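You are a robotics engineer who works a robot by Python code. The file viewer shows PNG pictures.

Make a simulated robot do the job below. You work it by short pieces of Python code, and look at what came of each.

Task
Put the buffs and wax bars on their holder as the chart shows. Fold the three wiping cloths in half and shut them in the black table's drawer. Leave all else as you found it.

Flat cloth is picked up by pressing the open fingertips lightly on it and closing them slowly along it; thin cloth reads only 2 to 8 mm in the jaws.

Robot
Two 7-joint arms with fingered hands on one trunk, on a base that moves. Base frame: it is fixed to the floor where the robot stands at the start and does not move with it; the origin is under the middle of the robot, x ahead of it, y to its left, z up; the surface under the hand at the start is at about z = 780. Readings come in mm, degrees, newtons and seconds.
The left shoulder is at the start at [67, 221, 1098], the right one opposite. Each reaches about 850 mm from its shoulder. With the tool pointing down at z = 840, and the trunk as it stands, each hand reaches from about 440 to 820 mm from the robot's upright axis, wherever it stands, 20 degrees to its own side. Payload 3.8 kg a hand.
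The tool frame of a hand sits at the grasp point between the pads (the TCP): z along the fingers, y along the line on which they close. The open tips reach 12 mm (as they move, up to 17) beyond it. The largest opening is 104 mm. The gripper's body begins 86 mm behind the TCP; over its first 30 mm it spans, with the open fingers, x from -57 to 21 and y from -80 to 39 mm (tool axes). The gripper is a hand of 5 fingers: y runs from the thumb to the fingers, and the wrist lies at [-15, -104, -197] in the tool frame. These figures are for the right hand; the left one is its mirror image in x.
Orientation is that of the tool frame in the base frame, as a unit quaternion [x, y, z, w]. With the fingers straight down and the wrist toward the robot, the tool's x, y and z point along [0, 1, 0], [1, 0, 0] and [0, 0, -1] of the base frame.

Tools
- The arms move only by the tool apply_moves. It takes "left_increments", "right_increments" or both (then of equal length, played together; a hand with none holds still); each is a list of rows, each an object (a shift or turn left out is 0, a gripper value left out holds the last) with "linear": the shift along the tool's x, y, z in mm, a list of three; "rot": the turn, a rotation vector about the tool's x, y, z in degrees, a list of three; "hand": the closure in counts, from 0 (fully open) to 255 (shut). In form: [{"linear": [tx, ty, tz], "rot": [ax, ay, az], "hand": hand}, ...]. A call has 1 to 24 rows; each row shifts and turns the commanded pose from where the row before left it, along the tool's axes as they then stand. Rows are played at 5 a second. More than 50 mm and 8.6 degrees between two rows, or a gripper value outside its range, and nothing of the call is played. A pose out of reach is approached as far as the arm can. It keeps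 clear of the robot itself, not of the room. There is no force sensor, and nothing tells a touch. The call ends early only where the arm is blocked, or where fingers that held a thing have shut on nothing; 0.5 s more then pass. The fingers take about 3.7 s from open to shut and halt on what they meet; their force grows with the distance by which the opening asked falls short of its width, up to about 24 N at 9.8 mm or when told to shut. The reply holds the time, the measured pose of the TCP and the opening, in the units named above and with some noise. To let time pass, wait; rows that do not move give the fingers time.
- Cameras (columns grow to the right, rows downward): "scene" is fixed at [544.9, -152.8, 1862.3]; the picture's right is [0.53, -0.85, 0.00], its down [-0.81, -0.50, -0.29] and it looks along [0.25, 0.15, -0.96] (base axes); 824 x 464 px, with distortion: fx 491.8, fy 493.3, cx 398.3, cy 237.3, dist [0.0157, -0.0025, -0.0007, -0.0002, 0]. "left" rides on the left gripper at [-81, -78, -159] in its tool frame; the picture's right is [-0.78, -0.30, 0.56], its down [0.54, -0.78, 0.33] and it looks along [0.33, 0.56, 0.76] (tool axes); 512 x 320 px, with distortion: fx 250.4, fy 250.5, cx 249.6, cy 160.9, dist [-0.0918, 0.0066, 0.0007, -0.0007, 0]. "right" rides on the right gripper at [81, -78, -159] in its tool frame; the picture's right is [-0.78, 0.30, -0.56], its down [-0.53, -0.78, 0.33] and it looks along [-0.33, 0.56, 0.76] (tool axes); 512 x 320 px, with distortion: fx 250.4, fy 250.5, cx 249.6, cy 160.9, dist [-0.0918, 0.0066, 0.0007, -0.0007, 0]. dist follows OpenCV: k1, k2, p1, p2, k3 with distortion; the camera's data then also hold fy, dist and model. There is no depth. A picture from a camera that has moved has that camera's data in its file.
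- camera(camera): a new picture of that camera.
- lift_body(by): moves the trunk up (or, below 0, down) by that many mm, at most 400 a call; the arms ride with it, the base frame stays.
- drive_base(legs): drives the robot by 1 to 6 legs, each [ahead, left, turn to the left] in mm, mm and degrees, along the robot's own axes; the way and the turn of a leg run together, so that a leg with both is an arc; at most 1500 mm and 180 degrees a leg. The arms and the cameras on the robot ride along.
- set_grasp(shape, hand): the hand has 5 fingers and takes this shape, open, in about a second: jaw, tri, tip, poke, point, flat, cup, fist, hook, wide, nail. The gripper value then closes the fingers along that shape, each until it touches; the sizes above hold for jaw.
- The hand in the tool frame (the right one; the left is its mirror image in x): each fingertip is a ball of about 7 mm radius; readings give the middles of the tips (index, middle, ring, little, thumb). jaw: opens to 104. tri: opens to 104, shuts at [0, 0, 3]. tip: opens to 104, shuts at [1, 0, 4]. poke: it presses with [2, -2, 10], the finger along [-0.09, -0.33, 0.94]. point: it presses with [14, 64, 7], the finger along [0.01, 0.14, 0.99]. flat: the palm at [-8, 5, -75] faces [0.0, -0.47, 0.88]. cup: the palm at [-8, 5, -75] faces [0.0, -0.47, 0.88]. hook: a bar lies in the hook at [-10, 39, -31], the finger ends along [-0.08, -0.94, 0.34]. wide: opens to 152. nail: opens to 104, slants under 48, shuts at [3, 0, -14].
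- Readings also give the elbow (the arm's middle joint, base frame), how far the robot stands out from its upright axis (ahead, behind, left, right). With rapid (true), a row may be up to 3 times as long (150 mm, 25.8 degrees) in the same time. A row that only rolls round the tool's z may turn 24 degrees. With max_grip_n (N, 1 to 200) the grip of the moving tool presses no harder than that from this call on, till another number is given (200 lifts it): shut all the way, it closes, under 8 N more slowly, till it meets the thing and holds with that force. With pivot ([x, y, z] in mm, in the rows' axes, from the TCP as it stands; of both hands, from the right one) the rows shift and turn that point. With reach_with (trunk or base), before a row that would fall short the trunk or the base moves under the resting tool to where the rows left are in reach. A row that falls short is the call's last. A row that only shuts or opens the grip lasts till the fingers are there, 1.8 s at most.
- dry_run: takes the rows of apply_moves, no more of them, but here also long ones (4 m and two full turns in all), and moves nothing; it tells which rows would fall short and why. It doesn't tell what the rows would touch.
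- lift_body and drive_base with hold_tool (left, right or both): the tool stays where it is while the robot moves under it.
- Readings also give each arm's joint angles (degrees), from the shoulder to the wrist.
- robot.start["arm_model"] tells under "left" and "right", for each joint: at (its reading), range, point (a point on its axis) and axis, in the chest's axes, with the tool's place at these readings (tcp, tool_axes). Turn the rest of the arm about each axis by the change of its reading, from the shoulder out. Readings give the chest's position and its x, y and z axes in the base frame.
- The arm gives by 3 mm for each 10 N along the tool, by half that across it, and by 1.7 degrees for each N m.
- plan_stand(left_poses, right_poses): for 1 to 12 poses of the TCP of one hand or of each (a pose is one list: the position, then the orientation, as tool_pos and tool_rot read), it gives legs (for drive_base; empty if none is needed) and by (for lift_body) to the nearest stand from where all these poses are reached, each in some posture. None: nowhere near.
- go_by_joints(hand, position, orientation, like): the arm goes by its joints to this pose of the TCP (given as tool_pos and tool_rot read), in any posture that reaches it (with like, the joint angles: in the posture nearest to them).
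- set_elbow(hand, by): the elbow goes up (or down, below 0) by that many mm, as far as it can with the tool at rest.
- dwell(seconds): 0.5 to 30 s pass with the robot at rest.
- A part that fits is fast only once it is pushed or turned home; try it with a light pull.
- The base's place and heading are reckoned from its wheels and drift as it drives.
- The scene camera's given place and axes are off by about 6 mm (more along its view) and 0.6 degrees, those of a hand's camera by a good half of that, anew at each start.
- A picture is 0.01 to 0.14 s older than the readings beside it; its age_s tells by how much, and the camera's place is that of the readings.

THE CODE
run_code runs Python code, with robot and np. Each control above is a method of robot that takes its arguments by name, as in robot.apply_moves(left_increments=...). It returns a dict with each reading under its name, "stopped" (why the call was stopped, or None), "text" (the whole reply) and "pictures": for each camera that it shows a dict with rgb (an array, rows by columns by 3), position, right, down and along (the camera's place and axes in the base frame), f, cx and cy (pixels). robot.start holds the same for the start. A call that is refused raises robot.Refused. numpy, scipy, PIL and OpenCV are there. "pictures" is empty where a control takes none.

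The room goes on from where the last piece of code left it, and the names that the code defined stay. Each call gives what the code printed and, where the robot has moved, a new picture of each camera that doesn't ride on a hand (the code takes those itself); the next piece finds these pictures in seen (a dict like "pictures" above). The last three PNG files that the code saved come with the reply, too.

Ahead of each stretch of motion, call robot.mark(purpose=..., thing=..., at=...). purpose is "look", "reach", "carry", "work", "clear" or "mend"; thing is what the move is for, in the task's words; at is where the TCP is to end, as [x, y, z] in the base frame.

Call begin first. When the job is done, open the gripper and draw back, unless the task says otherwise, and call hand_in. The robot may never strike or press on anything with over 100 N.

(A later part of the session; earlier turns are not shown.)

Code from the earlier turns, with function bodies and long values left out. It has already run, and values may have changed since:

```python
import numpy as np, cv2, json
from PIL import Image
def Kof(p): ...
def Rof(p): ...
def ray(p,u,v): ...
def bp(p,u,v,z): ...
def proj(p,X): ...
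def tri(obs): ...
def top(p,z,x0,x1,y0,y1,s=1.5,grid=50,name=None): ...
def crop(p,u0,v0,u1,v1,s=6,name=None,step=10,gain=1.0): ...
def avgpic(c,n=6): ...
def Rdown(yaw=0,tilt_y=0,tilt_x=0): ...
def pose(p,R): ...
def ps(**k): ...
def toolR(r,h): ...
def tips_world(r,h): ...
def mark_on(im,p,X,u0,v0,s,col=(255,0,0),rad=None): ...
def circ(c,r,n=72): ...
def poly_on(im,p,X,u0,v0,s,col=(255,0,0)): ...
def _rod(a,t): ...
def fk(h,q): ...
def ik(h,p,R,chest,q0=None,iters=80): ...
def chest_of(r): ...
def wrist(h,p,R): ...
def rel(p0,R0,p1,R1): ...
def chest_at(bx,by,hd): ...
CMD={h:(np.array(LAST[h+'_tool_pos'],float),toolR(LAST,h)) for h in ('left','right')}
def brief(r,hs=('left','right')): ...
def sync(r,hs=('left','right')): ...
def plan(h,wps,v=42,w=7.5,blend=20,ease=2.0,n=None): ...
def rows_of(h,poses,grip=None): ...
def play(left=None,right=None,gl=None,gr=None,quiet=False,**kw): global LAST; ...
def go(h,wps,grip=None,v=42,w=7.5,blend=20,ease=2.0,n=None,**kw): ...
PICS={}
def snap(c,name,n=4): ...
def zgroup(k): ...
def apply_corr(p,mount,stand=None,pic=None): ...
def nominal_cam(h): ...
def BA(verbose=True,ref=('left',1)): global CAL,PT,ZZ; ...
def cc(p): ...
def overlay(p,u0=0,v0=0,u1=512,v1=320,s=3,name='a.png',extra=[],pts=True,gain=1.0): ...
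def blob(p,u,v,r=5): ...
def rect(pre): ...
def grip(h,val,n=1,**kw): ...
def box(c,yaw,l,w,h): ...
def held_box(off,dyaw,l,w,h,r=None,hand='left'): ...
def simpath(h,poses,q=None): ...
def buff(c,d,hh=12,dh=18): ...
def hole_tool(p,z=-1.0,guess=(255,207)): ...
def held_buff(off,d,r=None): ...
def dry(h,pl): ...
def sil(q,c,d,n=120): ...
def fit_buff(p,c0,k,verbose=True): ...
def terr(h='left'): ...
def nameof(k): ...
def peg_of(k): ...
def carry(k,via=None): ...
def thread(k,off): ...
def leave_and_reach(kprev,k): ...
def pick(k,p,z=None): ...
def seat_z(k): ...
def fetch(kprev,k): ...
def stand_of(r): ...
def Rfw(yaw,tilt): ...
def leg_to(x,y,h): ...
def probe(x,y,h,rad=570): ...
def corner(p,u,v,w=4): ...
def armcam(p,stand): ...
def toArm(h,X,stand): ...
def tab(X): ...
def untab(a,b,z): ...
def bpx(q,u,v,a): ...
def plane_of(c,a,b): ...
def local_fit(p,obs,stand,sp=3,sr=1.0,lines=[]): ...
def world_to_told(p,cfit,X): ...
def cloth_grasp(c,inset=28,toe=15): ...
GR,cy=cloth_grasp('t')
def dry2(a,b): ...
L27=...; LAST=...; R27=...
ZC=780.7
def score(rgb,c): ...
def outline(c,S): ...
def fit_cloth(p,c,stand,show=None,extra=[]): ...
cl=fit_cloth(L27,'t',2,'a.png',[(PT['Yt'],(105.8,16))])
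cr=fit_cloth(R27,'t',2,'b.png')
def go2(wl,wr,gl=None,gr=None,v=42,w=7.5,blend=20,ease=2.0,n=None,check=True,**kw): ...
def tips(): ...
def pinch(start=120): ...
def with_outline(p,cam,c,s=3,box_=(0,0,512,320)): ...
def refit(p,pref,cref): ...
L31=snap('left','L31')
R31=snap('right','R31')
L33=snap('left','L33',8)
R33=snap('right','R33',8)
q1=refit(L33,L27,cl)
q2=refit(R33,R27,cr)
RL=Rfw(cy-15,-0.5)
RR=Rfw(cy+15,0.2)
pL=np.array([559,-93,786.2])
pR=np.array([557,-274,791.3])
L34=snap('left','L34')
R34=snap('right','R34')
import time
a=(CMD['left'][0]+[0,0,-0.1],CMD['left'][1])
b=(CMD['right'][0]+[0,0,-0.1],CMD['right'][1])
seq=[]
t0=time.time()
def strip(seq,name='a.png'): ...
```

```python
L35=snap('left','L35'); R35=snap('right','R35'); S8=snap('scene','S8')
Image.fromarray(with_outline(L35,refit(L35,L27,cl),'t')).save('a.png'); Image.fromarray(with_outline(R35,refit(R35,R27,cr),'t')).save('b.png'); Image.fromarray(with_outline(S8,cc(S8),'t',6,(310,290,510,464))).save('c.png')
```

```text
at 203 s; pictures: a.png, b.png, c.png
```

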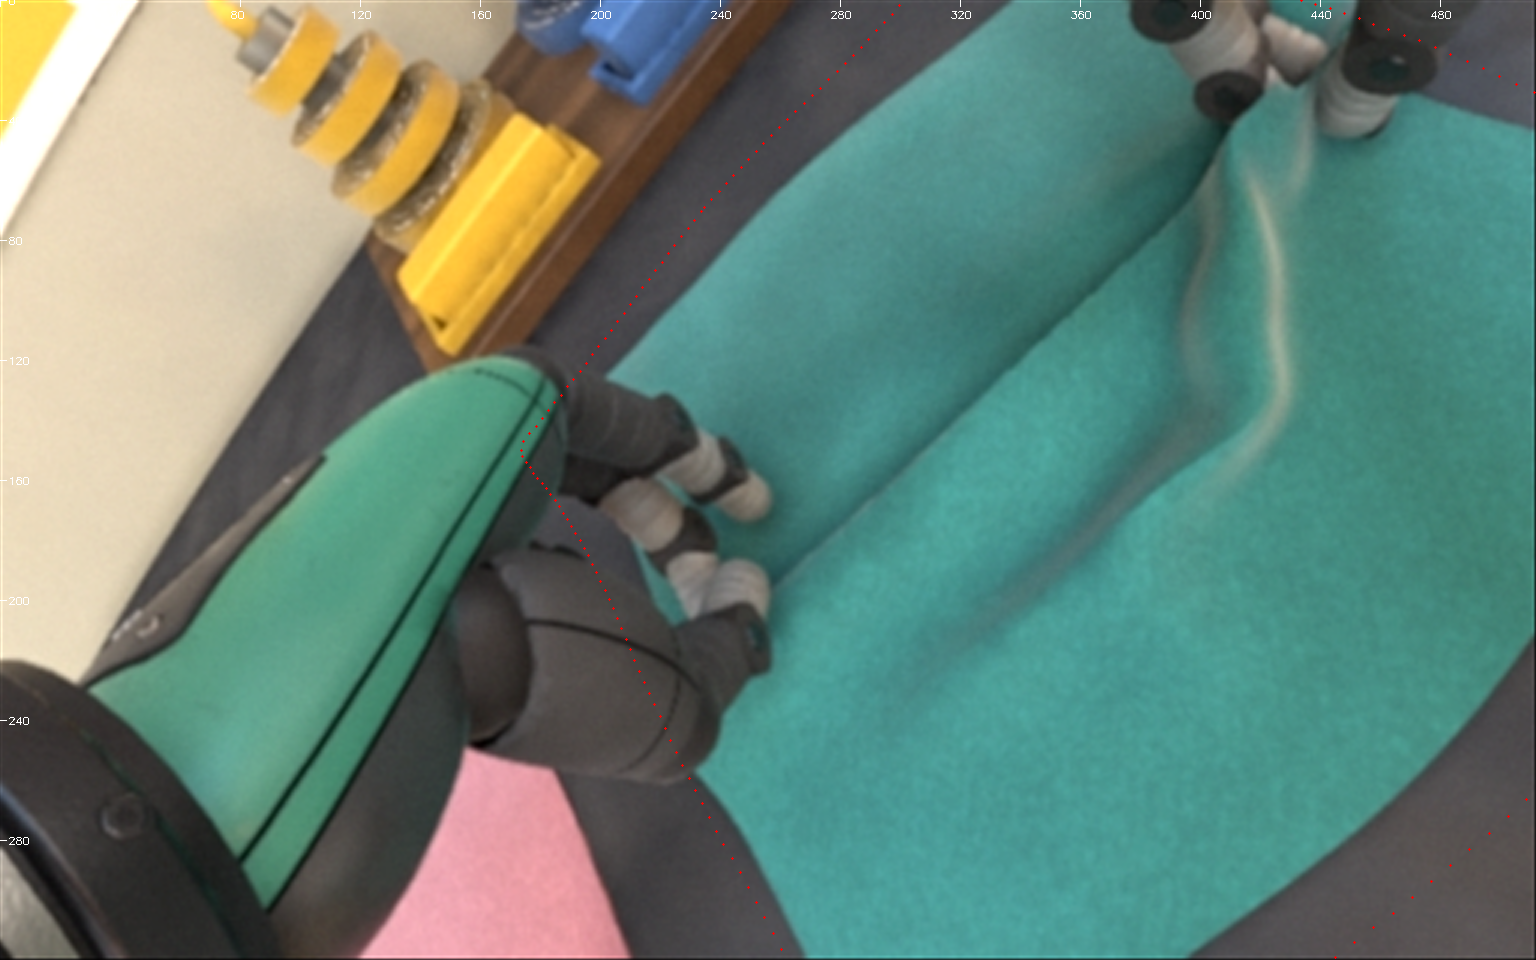

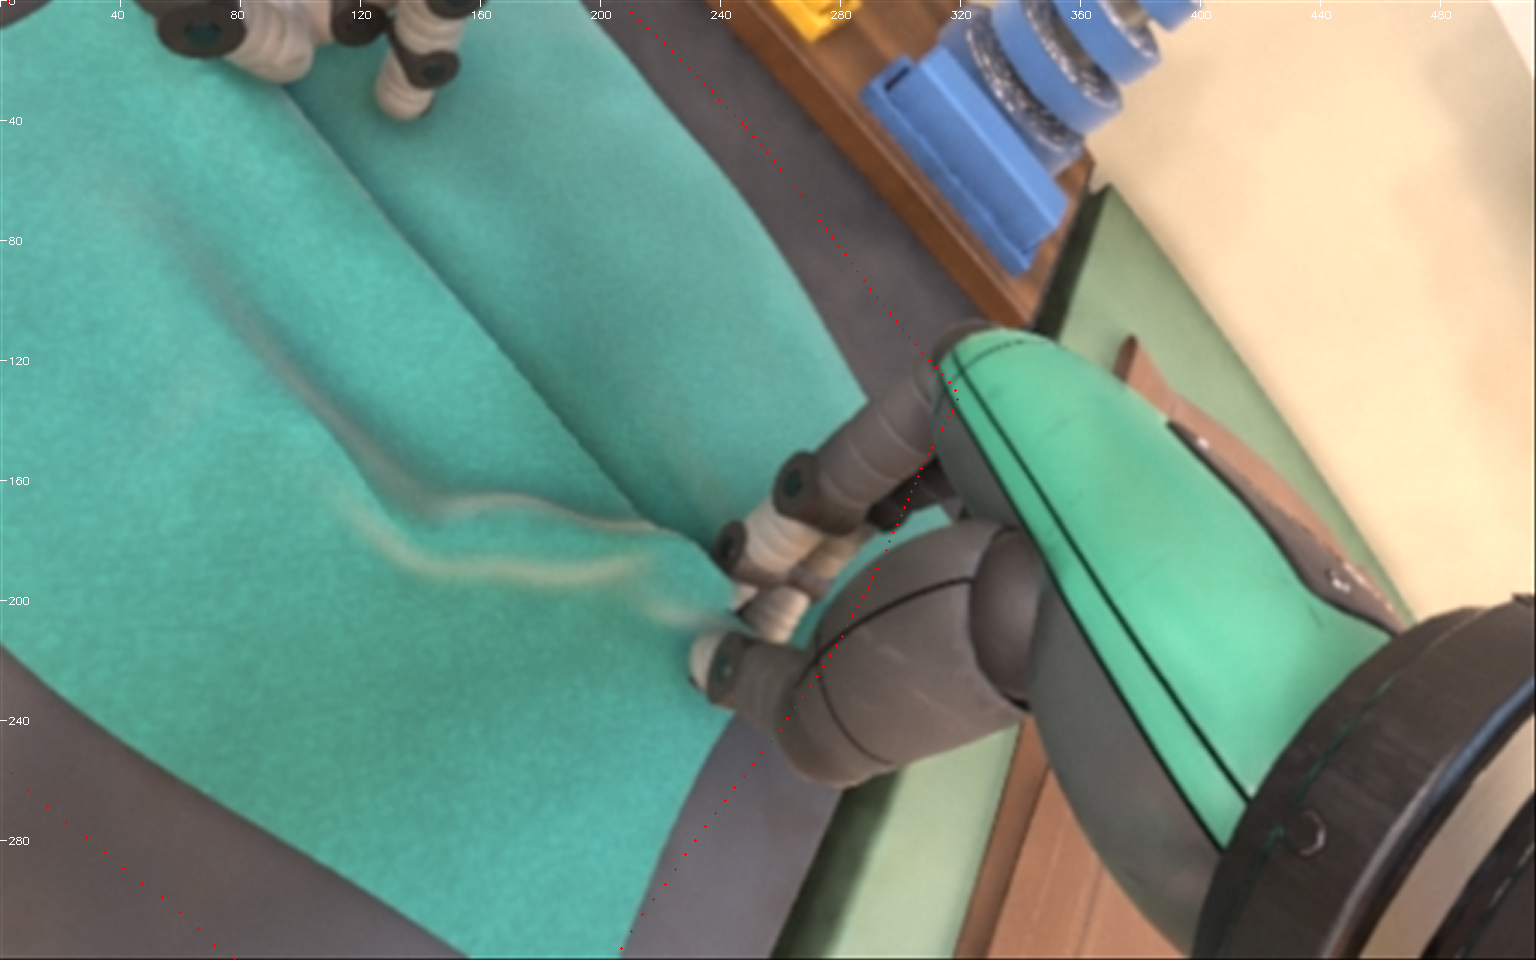

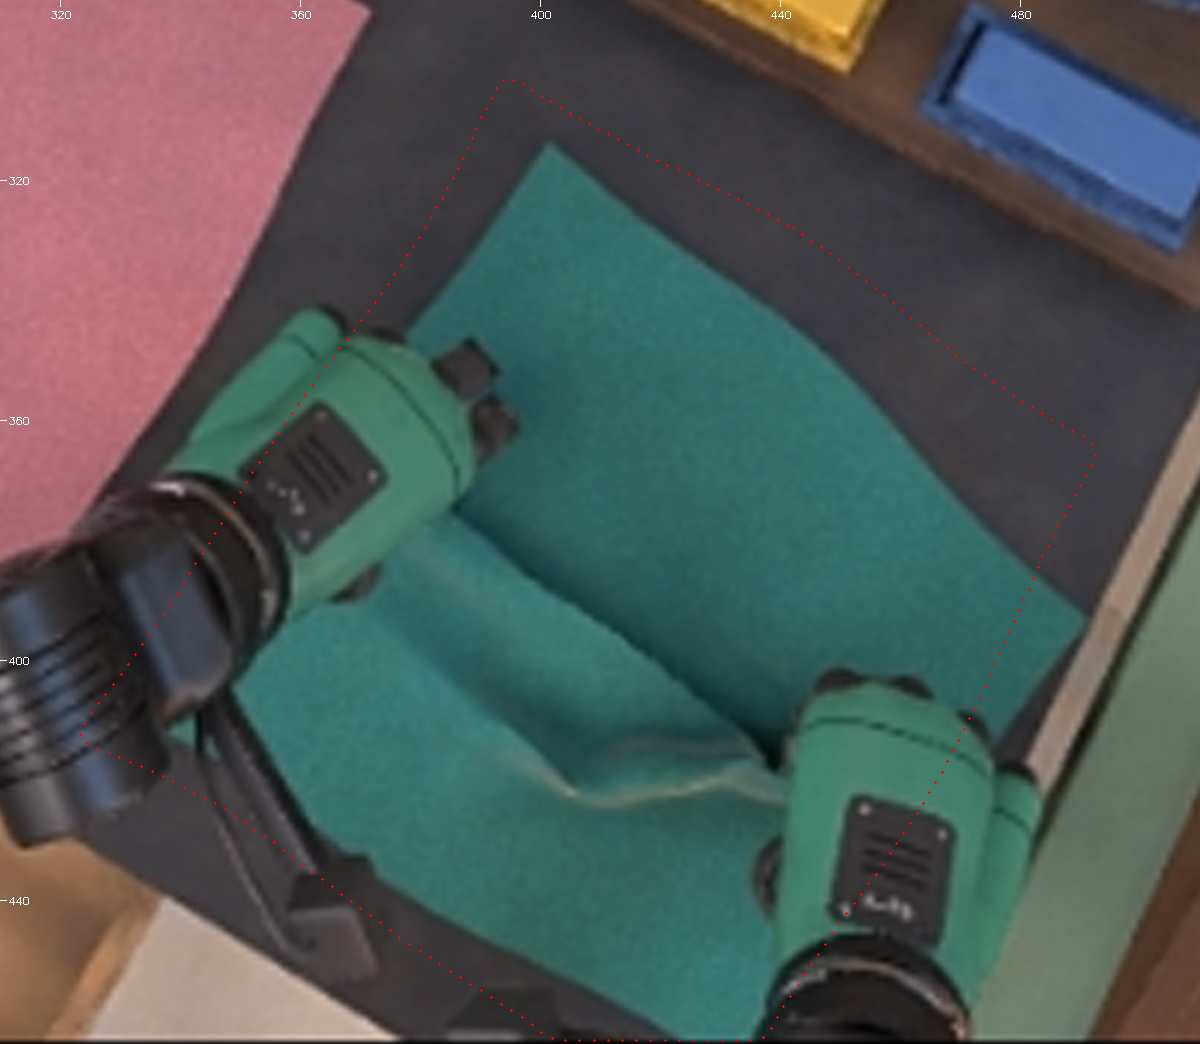

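```python
pl_,Rl_=CMD['left']; pr_,Rr_=CMD['right']
dz=[1.5,2.5,3,3.5,4,4.5,6,10,16,23,30,36,40]
r=play(left=[(pl_+[0,0,z],Rl_) for z in dz],right=[(pr_+[0,0,z],Rr_) for z in dz]); tips()
L36=snap('left','L36'); R36=snap('right','R36')
overlay(L36,name='a.png',pts=False,gain=1.3); overlay(R36,name='b.png',pts=False,gain=1.3)
```

```text
STOPPED clock: 204.1
left_tool_pos: [559.6, -93.0, 788.6]
left_tool_rot: [0.792, 0.611, -0.002, -0.002]
left_finger_gap: 10.4
left_shape: tri
left_fingertips: [[-7.8, 22.3, 4.3], [8.9, 4.9, 1.0], [26.0, -7.8, -60.7], [35.7, -7.1, -67.1], [-2.3, 10.8, -4.2]]
left_joint angles: [86.9, -2.2, -79.2, 33.2, 60.1, -49.1, 21.4]
left_elbow: [169.0, 89.8, 1030.1]
right_tool_pos: [557.2, -273.2, 793.7]
right_tool_rot: [0.606, 0.795, 0.002, 0.004]
right_finger_gap: 0.0
right_shape: tri
right_fingertips: [[8.3, 0.1, 3.6], [-8.9, -0.6, 4.3], [-25.6, -3.5, -64.4], [-36.6, -5.1, -71.6], [-0.8, -15.2, 2.2]]
right_joint angles: [63.1, 25.6, -37.3, 65.8, 39.0, -64.1, 8.7]
right_elbow: [151.1, -425.1, 947.9]
left joints allow a turn about the tool's z of: [10.0, -30.0]
right joints allow a turn about the tool's z of: [80.0, -50.0]
trunk travel left (down, up): [-180.0, 276.0]
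robot x, y, heading: [-166.6, -115.6, 3.9]
stands out: [780.0, 370.0, 340.0, 410.0]
chest position: [-138.6, -114.5, 1105.3]
chest axes: [[0.9775, 0.0718, -0.1985], [-0.0733, 0.9973, -0.0001], [0.198, 0.0147, 0.9801]]
stopped in row 3 (left hand): the held thing left the tool; the commanded pose is now the measured one
t=204.1 stopped=stopped in row 3 (left hand): the held thing left the tool; the commanded pose is now the measured one
 left pos [559.6 -93.  788.6] err [  0.6   0.  -37.5] rot err [-0.1 -0.2 -0.1] gap 10.4 elbow [169.0, 89.8, 1030.1] q [86.9, -2.2, -79.2, 33.2, 60.1, -49.1, 21.4]
 right pos [ 557.2 -273.2  793.7] err [  0.2   0.8 -37.5] rot err [-0.1 -0.3  0. ] gap 0.0 elbow [151.1, -425.1, 947.9] q [63.1, 25.6, -37.3, 65.8, 39.0, -64.1, 8.7]
 L [[-7.8, 22.3, 4.3], [8.9, 4.9, 1.0]] [-2.3, 10.8, -4.2]  R [[8.3, 0.1, 3.6], [-8.9, -0.6, 4.3]] [-0.8, -15.2, 2.2]
at 204 s; pictures: scene, a.png, b.png
```

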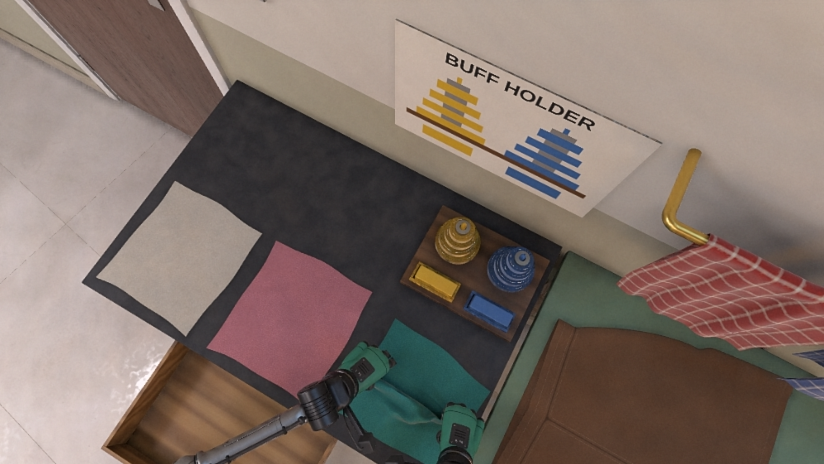

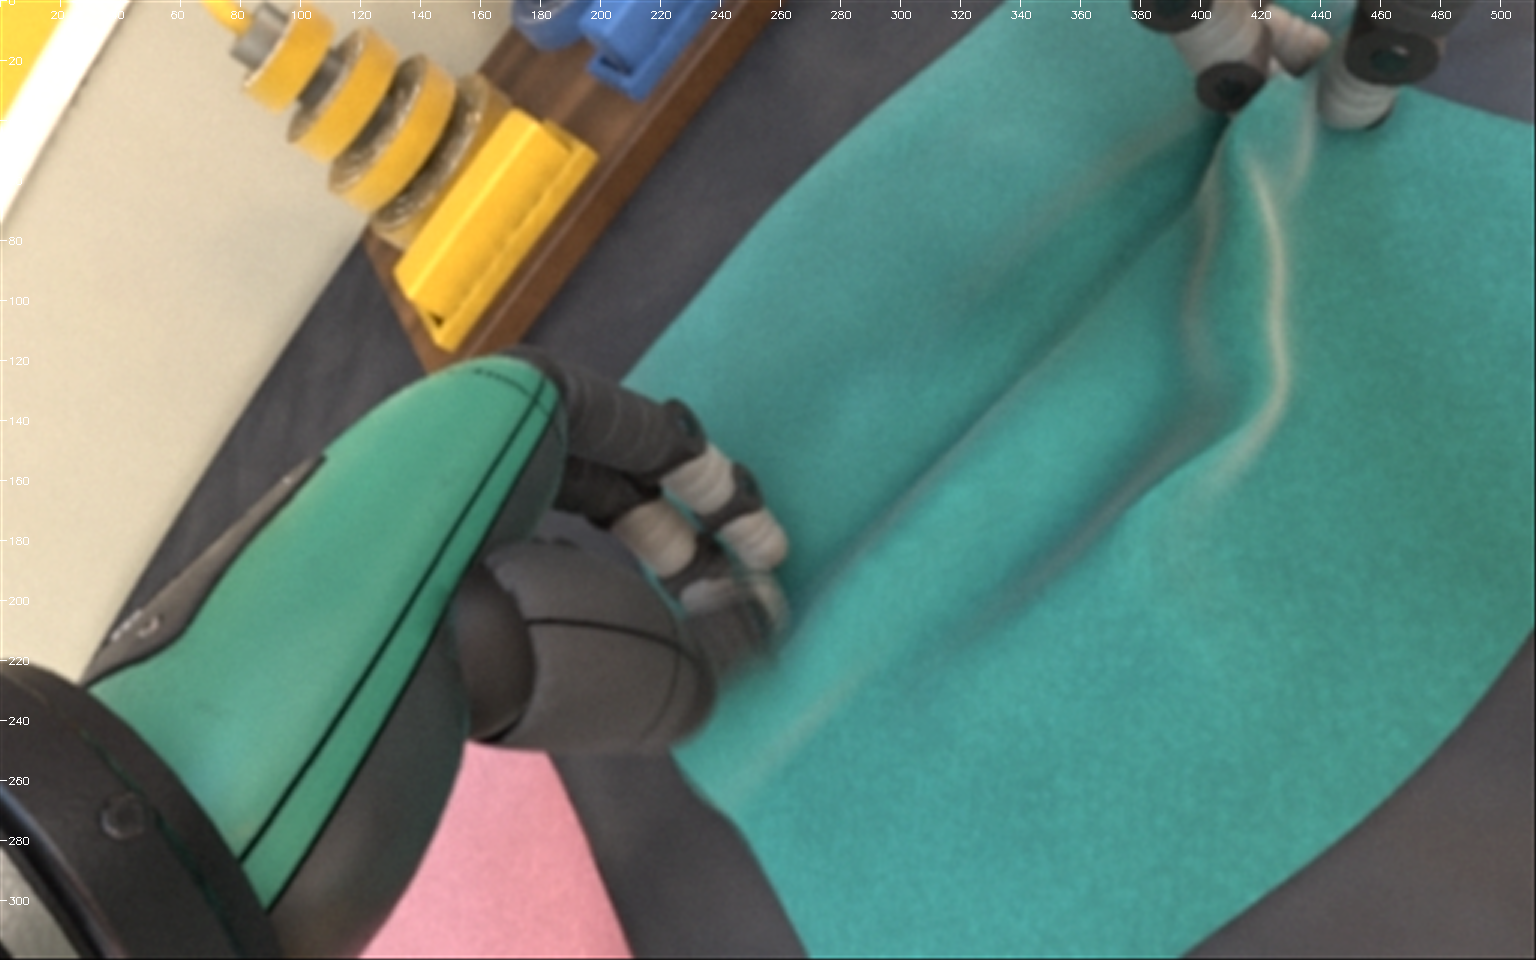

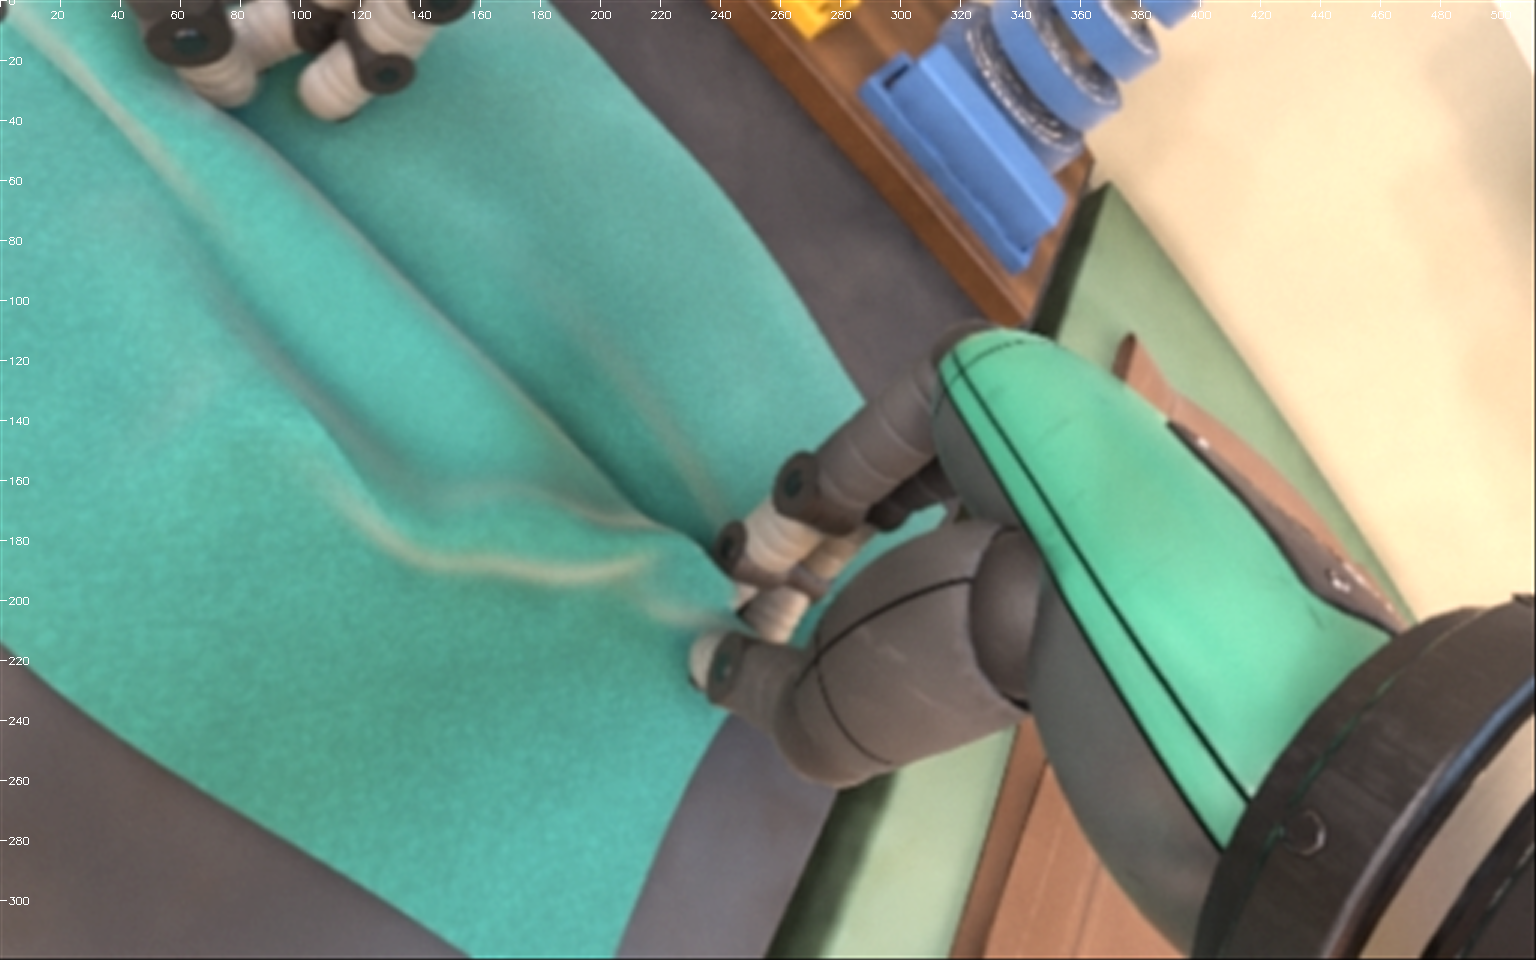

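```python
L37=snap('left','L37'); R37=snap('right','R37'); S9=snap('scene','S9')
q1=refit(L37,L27,cl); q2=refit(R37,R27,cr)
ims=[top(q,ZC,400,720,-340,-20,1.7,grid=20) for q in (cc(S9),q1,q2)]
Image.fromarray(np.clip(np.hstack(ims)*1.3,0,255).astype(np.uint8)).save('a.png')
overlay(L37,name='b.png',pts=False,gain=1.3)
```

```text
at 205 s; pictures: a.png, b.png
```

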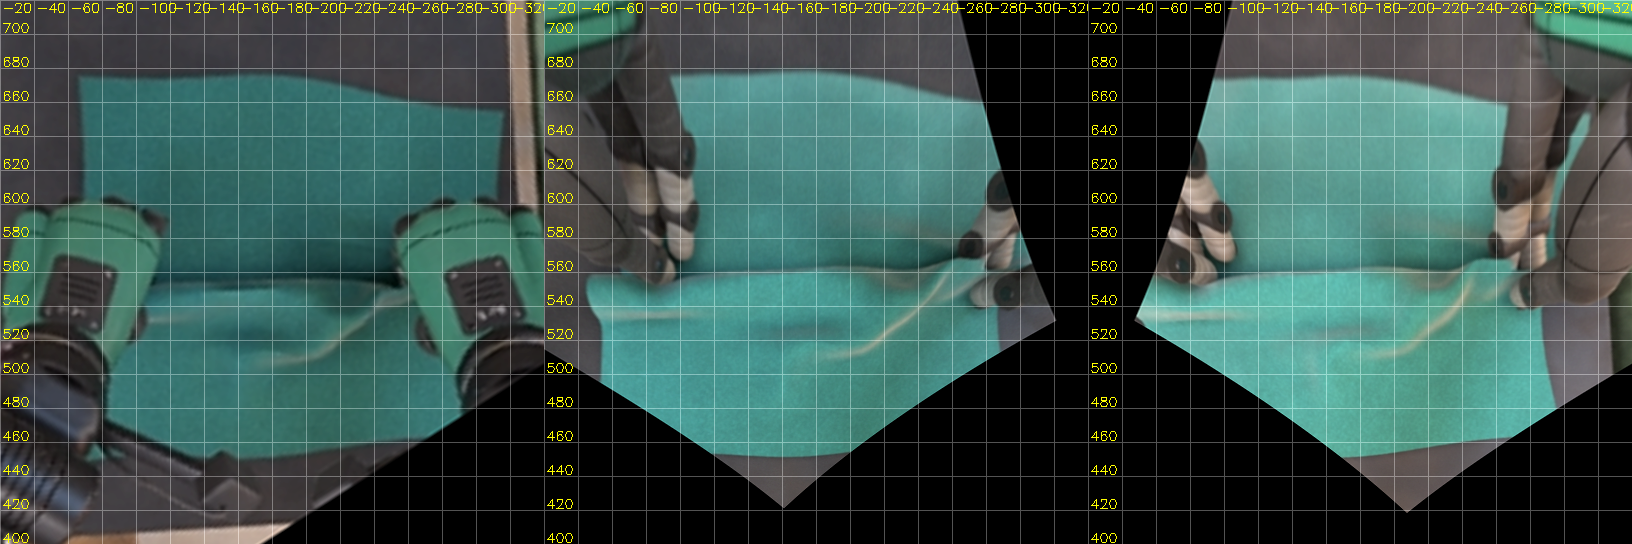

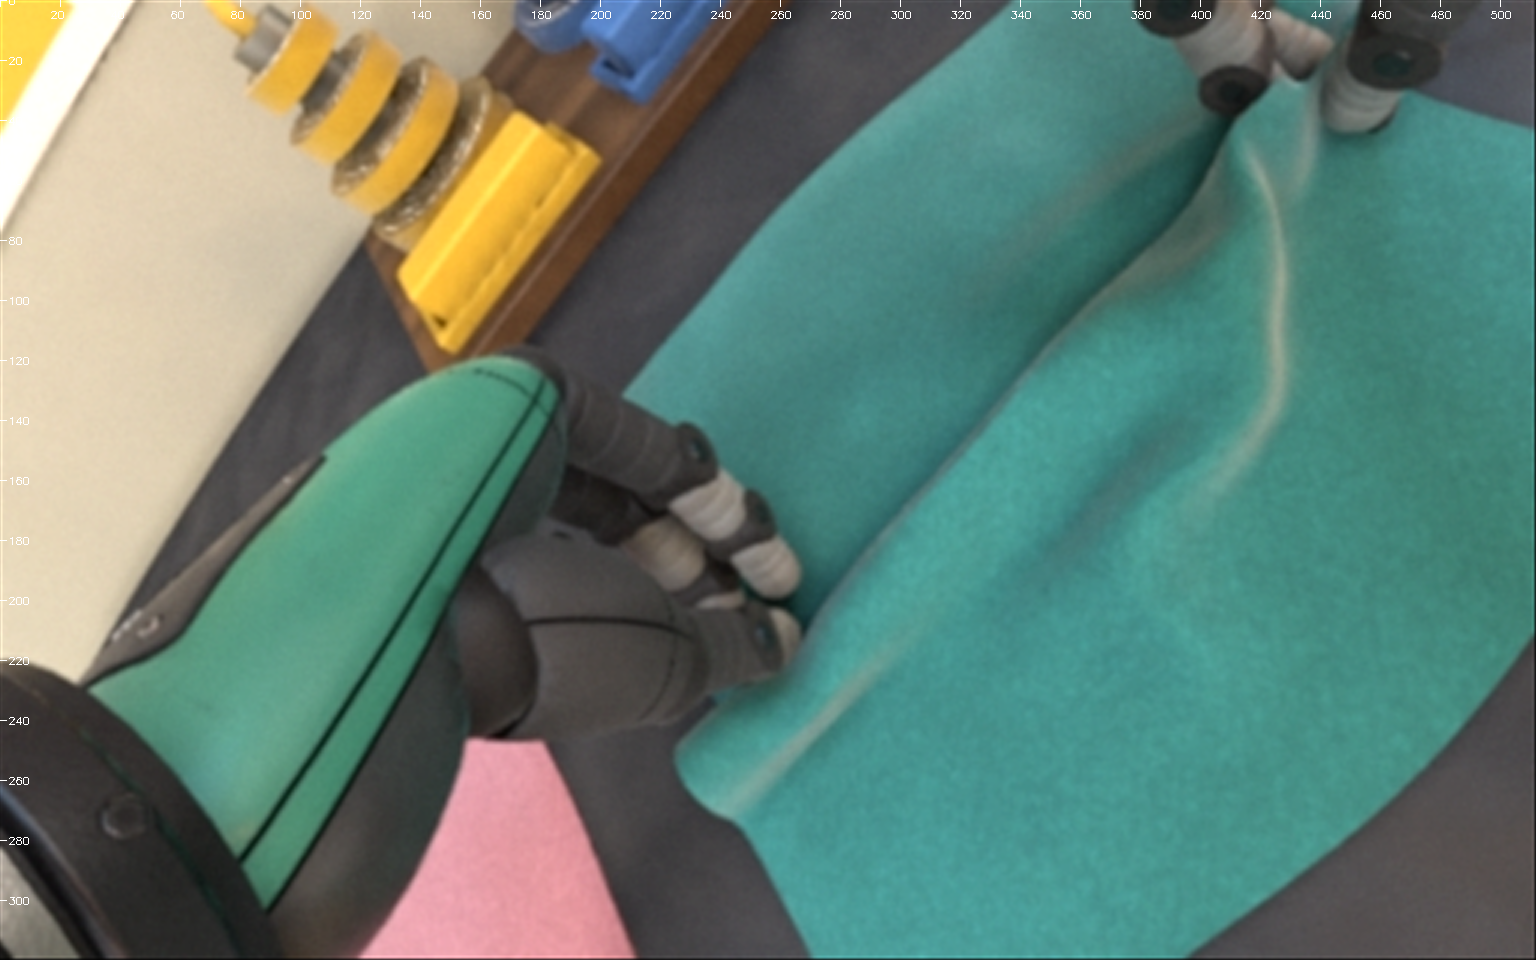

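```python
pl=snap('left','L40'); pr=snap('right','R40'); ps=snap('scene','S40')
Image.fromarray(np.hstack([crop(pl,0,0,512,320,2,step=40),crop(pr,0,0,512,320,2,step=40)])).save('h.png')
crop(ps,0,0,824,464,2,name='s.png',step=50)
top(cc(ps),781,330,800,-400,600,1.3,50,'t.png')
print(LAST['text'])
```

```text
clock: 204.1
left_tool_pos: [559.6, -93.0, 788.6]
left_tool_rot: [0.792, 0.611, -0.002, -0.002]
left_finger_gap: 10.4
left_shape: tri
left_fingertips: [[-7.8, 22.3, 4.3], [8.9, 4.9, 1.0], [26.0, -7.8, -60.7], [35.7, -7.1, -67.1], [-2.3, 10.8, -4.2]]
left_joint angles: [86.9, -2.2, -79.2, 33.2, 60.1, -49.1, 21.4]
left_elbow: [169.0, 89.8, 1030.1]
right_tool_pos: [557.2, -273.2, 793.7]
right_tool_rot: [0.606, 0.795, 0.002, 0.004]
right_finger_gap: 0.0
right_shape: tri
right_fingertips: [[8.3, 0.1, 3.6], [-8.9, -0.6, 4.3], [-25.6, -3.5, -64.4], [-36.6, -5.1, -71.6], [-0.8, -15.2, 2.2]]
right_joint angles: [63.1, 25.6, -37.3, 65.8, 39.0, -64.1, 8.7]
right_elbow: [151.1, -425.1, 947.9]
left joints allow a turn about the tool's z of: [10.0, -30.0]
right joints allow a turn about the tool's z of: [80.0, -50.0]
trunk travel left (down, up): [-180.0, 276.0]
robot x, y, heading: [-166.6, -115.6, 3.9]
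stands out: [780.0, 370.0, 340.0, 410.0]
chest position: [-138.6, -114.5, 1105.3]
chest axes: [[0.9775, 0.0718, -0.1985], [-0.0733, 0.9973, -0.0001], [0.198, 0.0147, 0.9801]]
stopped in row 3 (left hand): the held thing left the tool; the commanded pose is now the measured one
at 205 s; pictures: s.png, t.png
```

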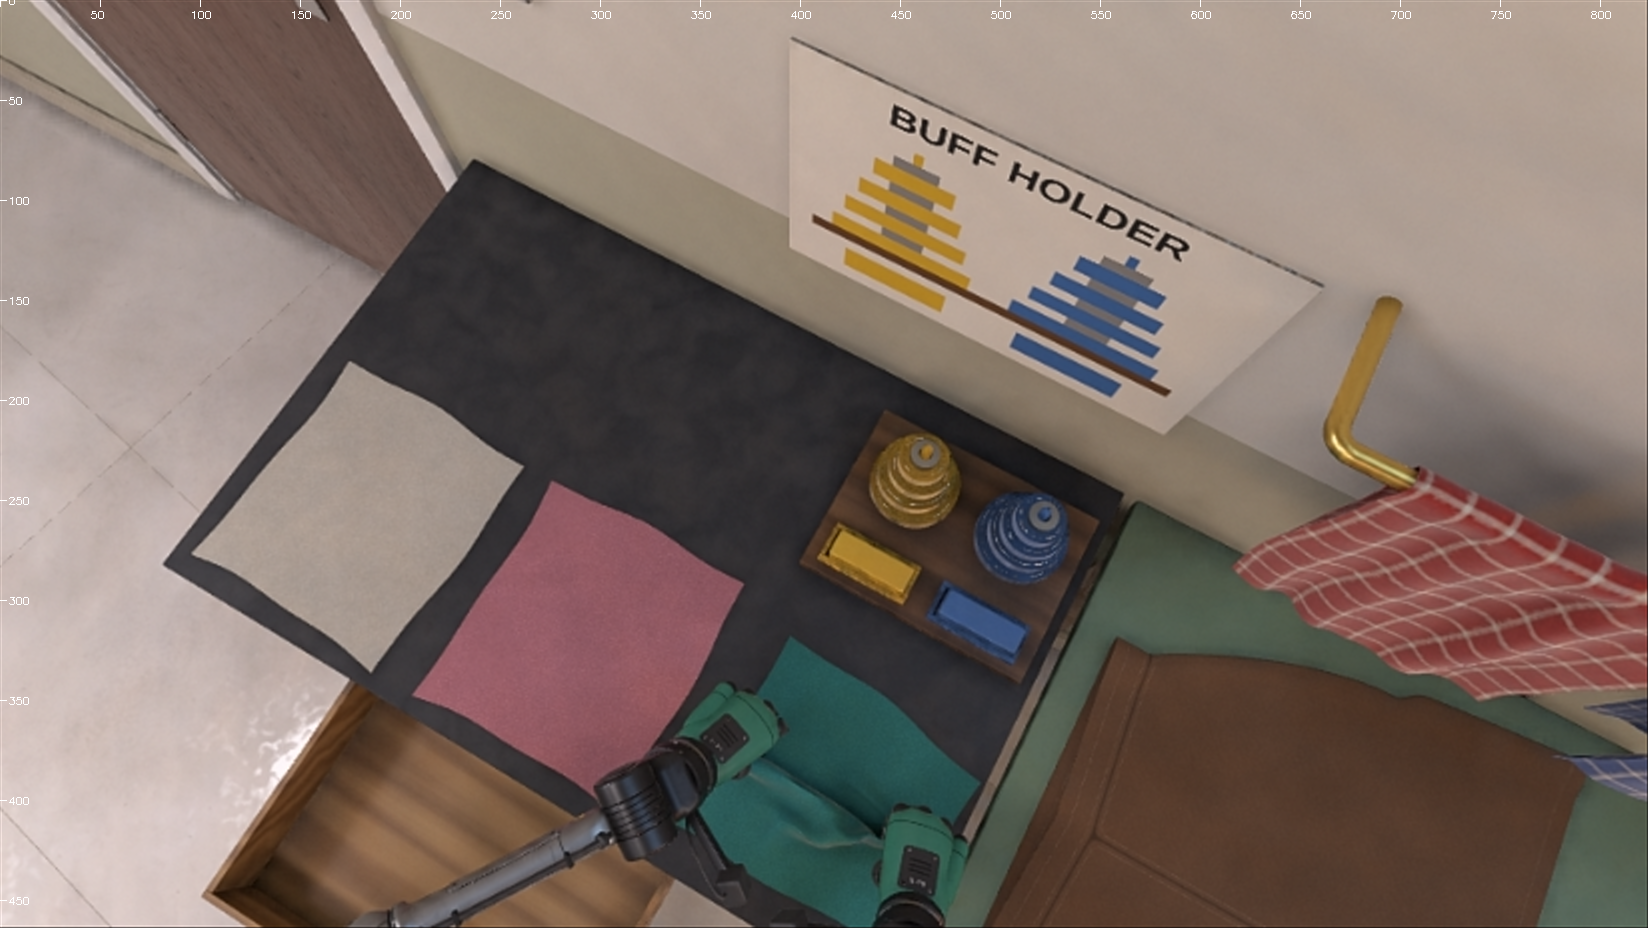

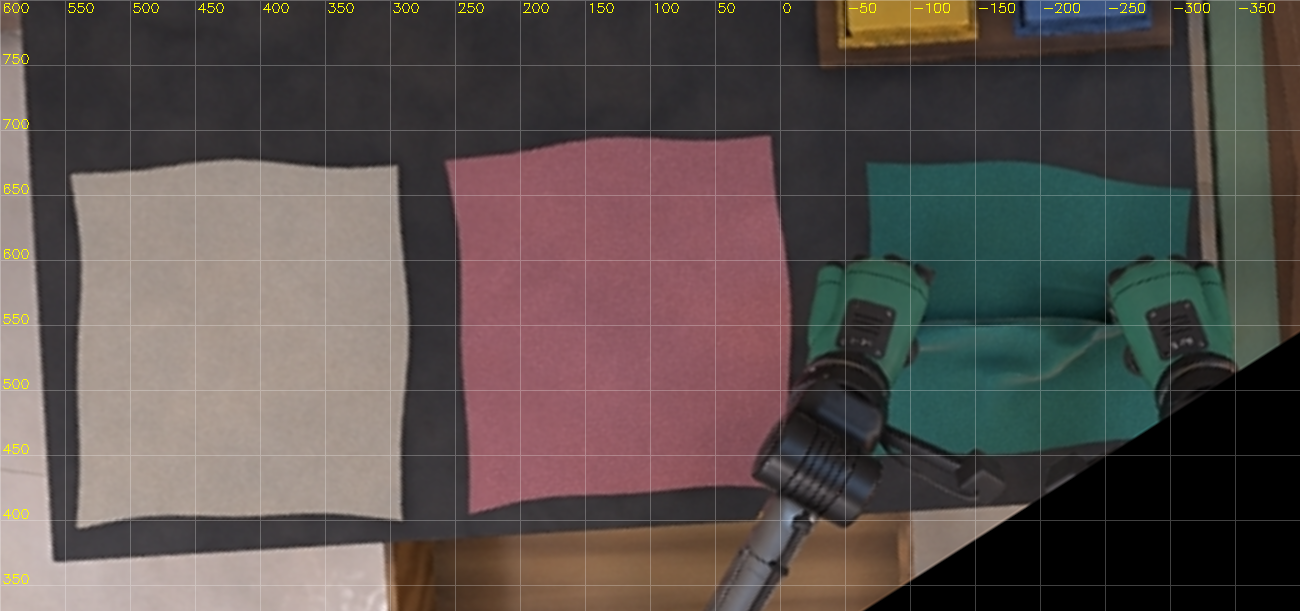

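View h.png

```text
The path h.png is not an absolute path, it should start with `/`. Maybe you meant /h.png?
```

```python
crop(pl,0,0,512,320,3,'a.png',step=20,gain=1.3); crop(pr,0,0,512,320,3,'b.png',step=20,gain=1.3)
import os; print(os.getcwd())
```

```text
/workdir/runs/start0
at 205 s; pictures: a.png, b.png
```

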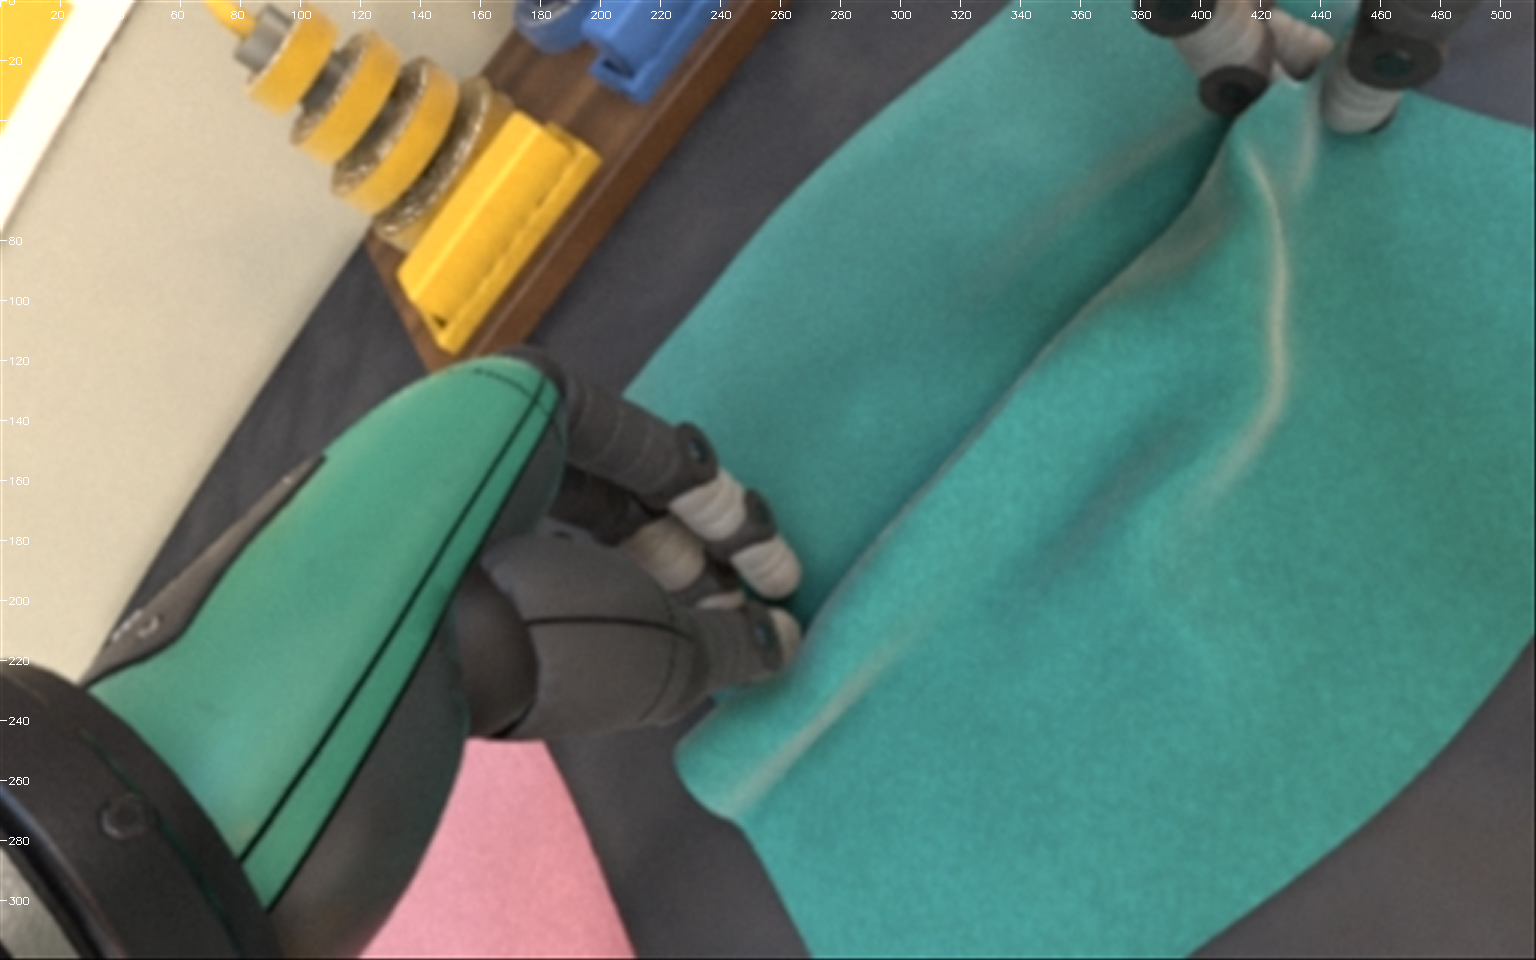

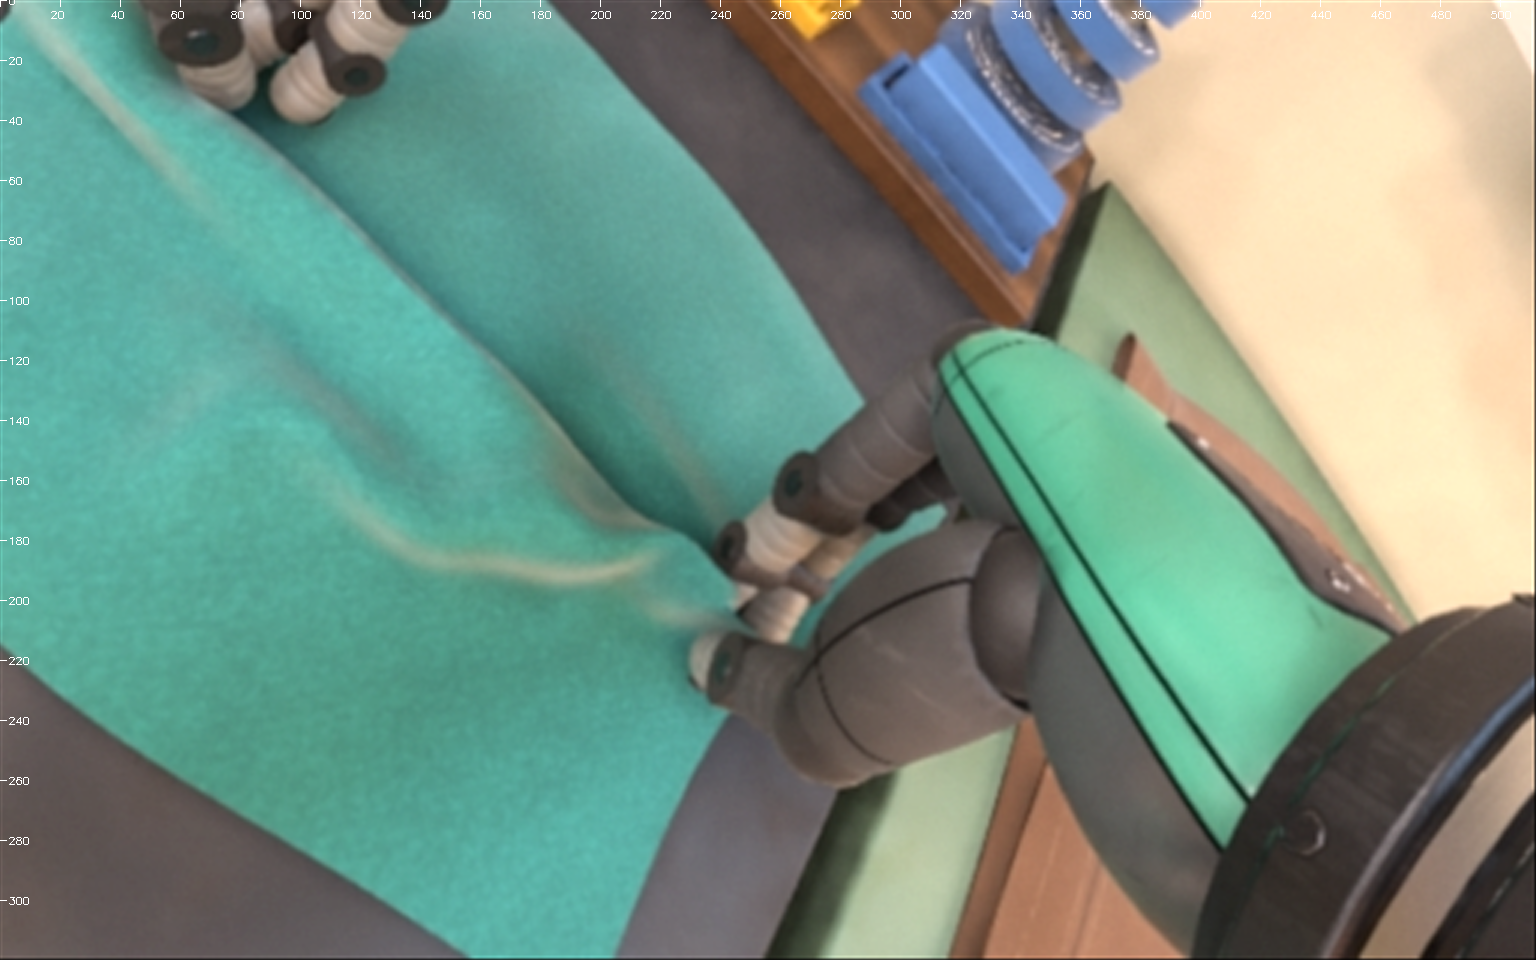

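```python
cL=refit(pl,PICS['L27'],cl); cR=refit(pr,PICS['R27'],cr)
a=top(cL,781,400,700,-340,0,2.2,25); b=top(cR,781,400,700,-340,0,2.2,25)
Image.fromarray(np.hstack([a,b])).save('t.png')
print(cL['position'],cR['position'])
for uv in [(240,233),(225,250),(230,265),(247,275),(270,319),(395,319),(511,215),(208,131)]:
    print(uv,[np.round(bp(cL,*uv,z),1) for z in (781,790,797)])
```

```text
[ 464.2 -149.1  947.8] [ 459.6 -215.2  947.7]
(240, 233) [array([559.2, -66.9, 781. ]), array([554.1, -71.4, 790. ]), array([550.1, -74.8, 797. ])]
(225, 250) [array([557.8, -47.4, 781. ]), array([552.8, -52.9, 790. ]), array([548.8, -57.1, 797. ])]
(230, 265) [array([545., -45., 781.]), array([540.7, -50.6, 790. ]), array([537.3, -55. , 797. ])]
(247, 275) [array([529.5, -54. , 781. ]), array([526. , -59.2, 790. ]), array([523.2, -63.2, 797. ])]
(270, 319) [array([495.5, -52.9, 781. ]), array([493.9, -58.1, 790. ]), array([492.5, -62.1, 797. ])]
(395, 319) [array([ 453.4, -118.5,  781. ]), array([ 454. , -120.1,  790. ]), array([ 454.4, -121.4,  797. ])]
(511, 215) [array([ 453.4, -198.5,  781. ]), array([ 454. , -195.9,  790. ]), array([ 454.5, -193.8,  797. ])]
(208, 131) [array([674.4, -95.4, 781. ]), array([663.1, -98.3, 790. ]), array([ 654.3, -100.6,  797. ])]
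at 205 s; pictures: t.png
```

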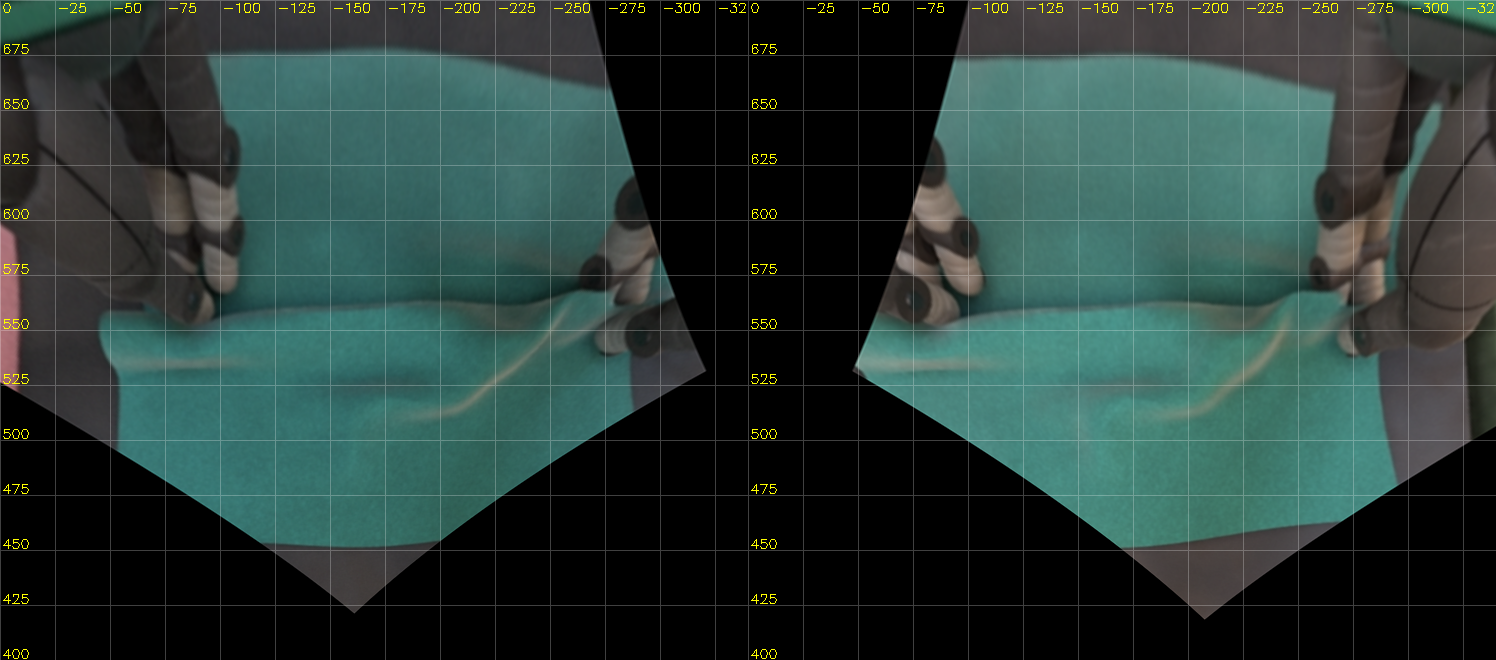

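```python
print(RL.as_quat(), cy)
PL=np.array([559.0,-88.0,789.3])
robot.mark(purpose='mend',thing='teal wiping cloth',at=list(PL))
p0=CMD['left'][0]
a=[(p0+[0,0,10],RL),(p0+[0,1,24],RL),(p0+[0,2,33],RL),(p0+[0,2,33],RL),(p0+[0,2,33],RL)]
r=play(left=a,gl=[None,None,82,82,82])
tips()
if not r['stopped'] and r['left_finger_gap']<62:
    r=grip('left',82); tips()
if not r['stopped']:
    go('left',[(PL,RL)],v=12); tips()
pl=snap('left','L41'); pr=snap('right','R41')
crop(pl,0,0,512,320,3,'a.png',step=20,gain=1.3); crop(pr,0,0,512,320,3,'b.png',step=20,gain=1.3)
```

```text
[ 0.8  0.6 -0.  -0. ] 0.3550060642179103
t=206.3 stopped=None
 left pos [559.4 -91.5 821.7] err [-0.2 -0.5  0.1] rot err [-0.1 -0.2  0.1] gap 65.7 elbow [171.9, 102.1, 1041.8] q [89.3, 0.3, -78.0, 38.1, 59.8, -53.1, 22.8]
 L [[-8.2, 41.6, 3.8], [8.9, 41.5, 3.7]] [-0.2, -41.8, 3.2]  R [[8.3, 0.1, 3.6], [-8.9, -0.6, 4.3]] [-0.8, -15.2, 2.2]
t=207.8 stopped=None
 left pos [558.6 -88.  789.4] err [-0.4  0.   0.1] rot err [-0.1 -0.2 -0.1] gap 70.0 elbow [169.1, 97.1, 1028.1] q [86.4, -0.8, -78.1, 35.2, 58.8, -49.7, 21.6]
 L [[-7.7, 42.0, 4.5], [9.3, 42.3, 3.8]] [0.0, -43.5, 3.4]  R [[8.3, 0.1, 3.6], [-8.9, -0.6, 4.3]] [-0.8, -15.2, 2.2]
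at 208 s; pictures: scene, a.png, b.png
```

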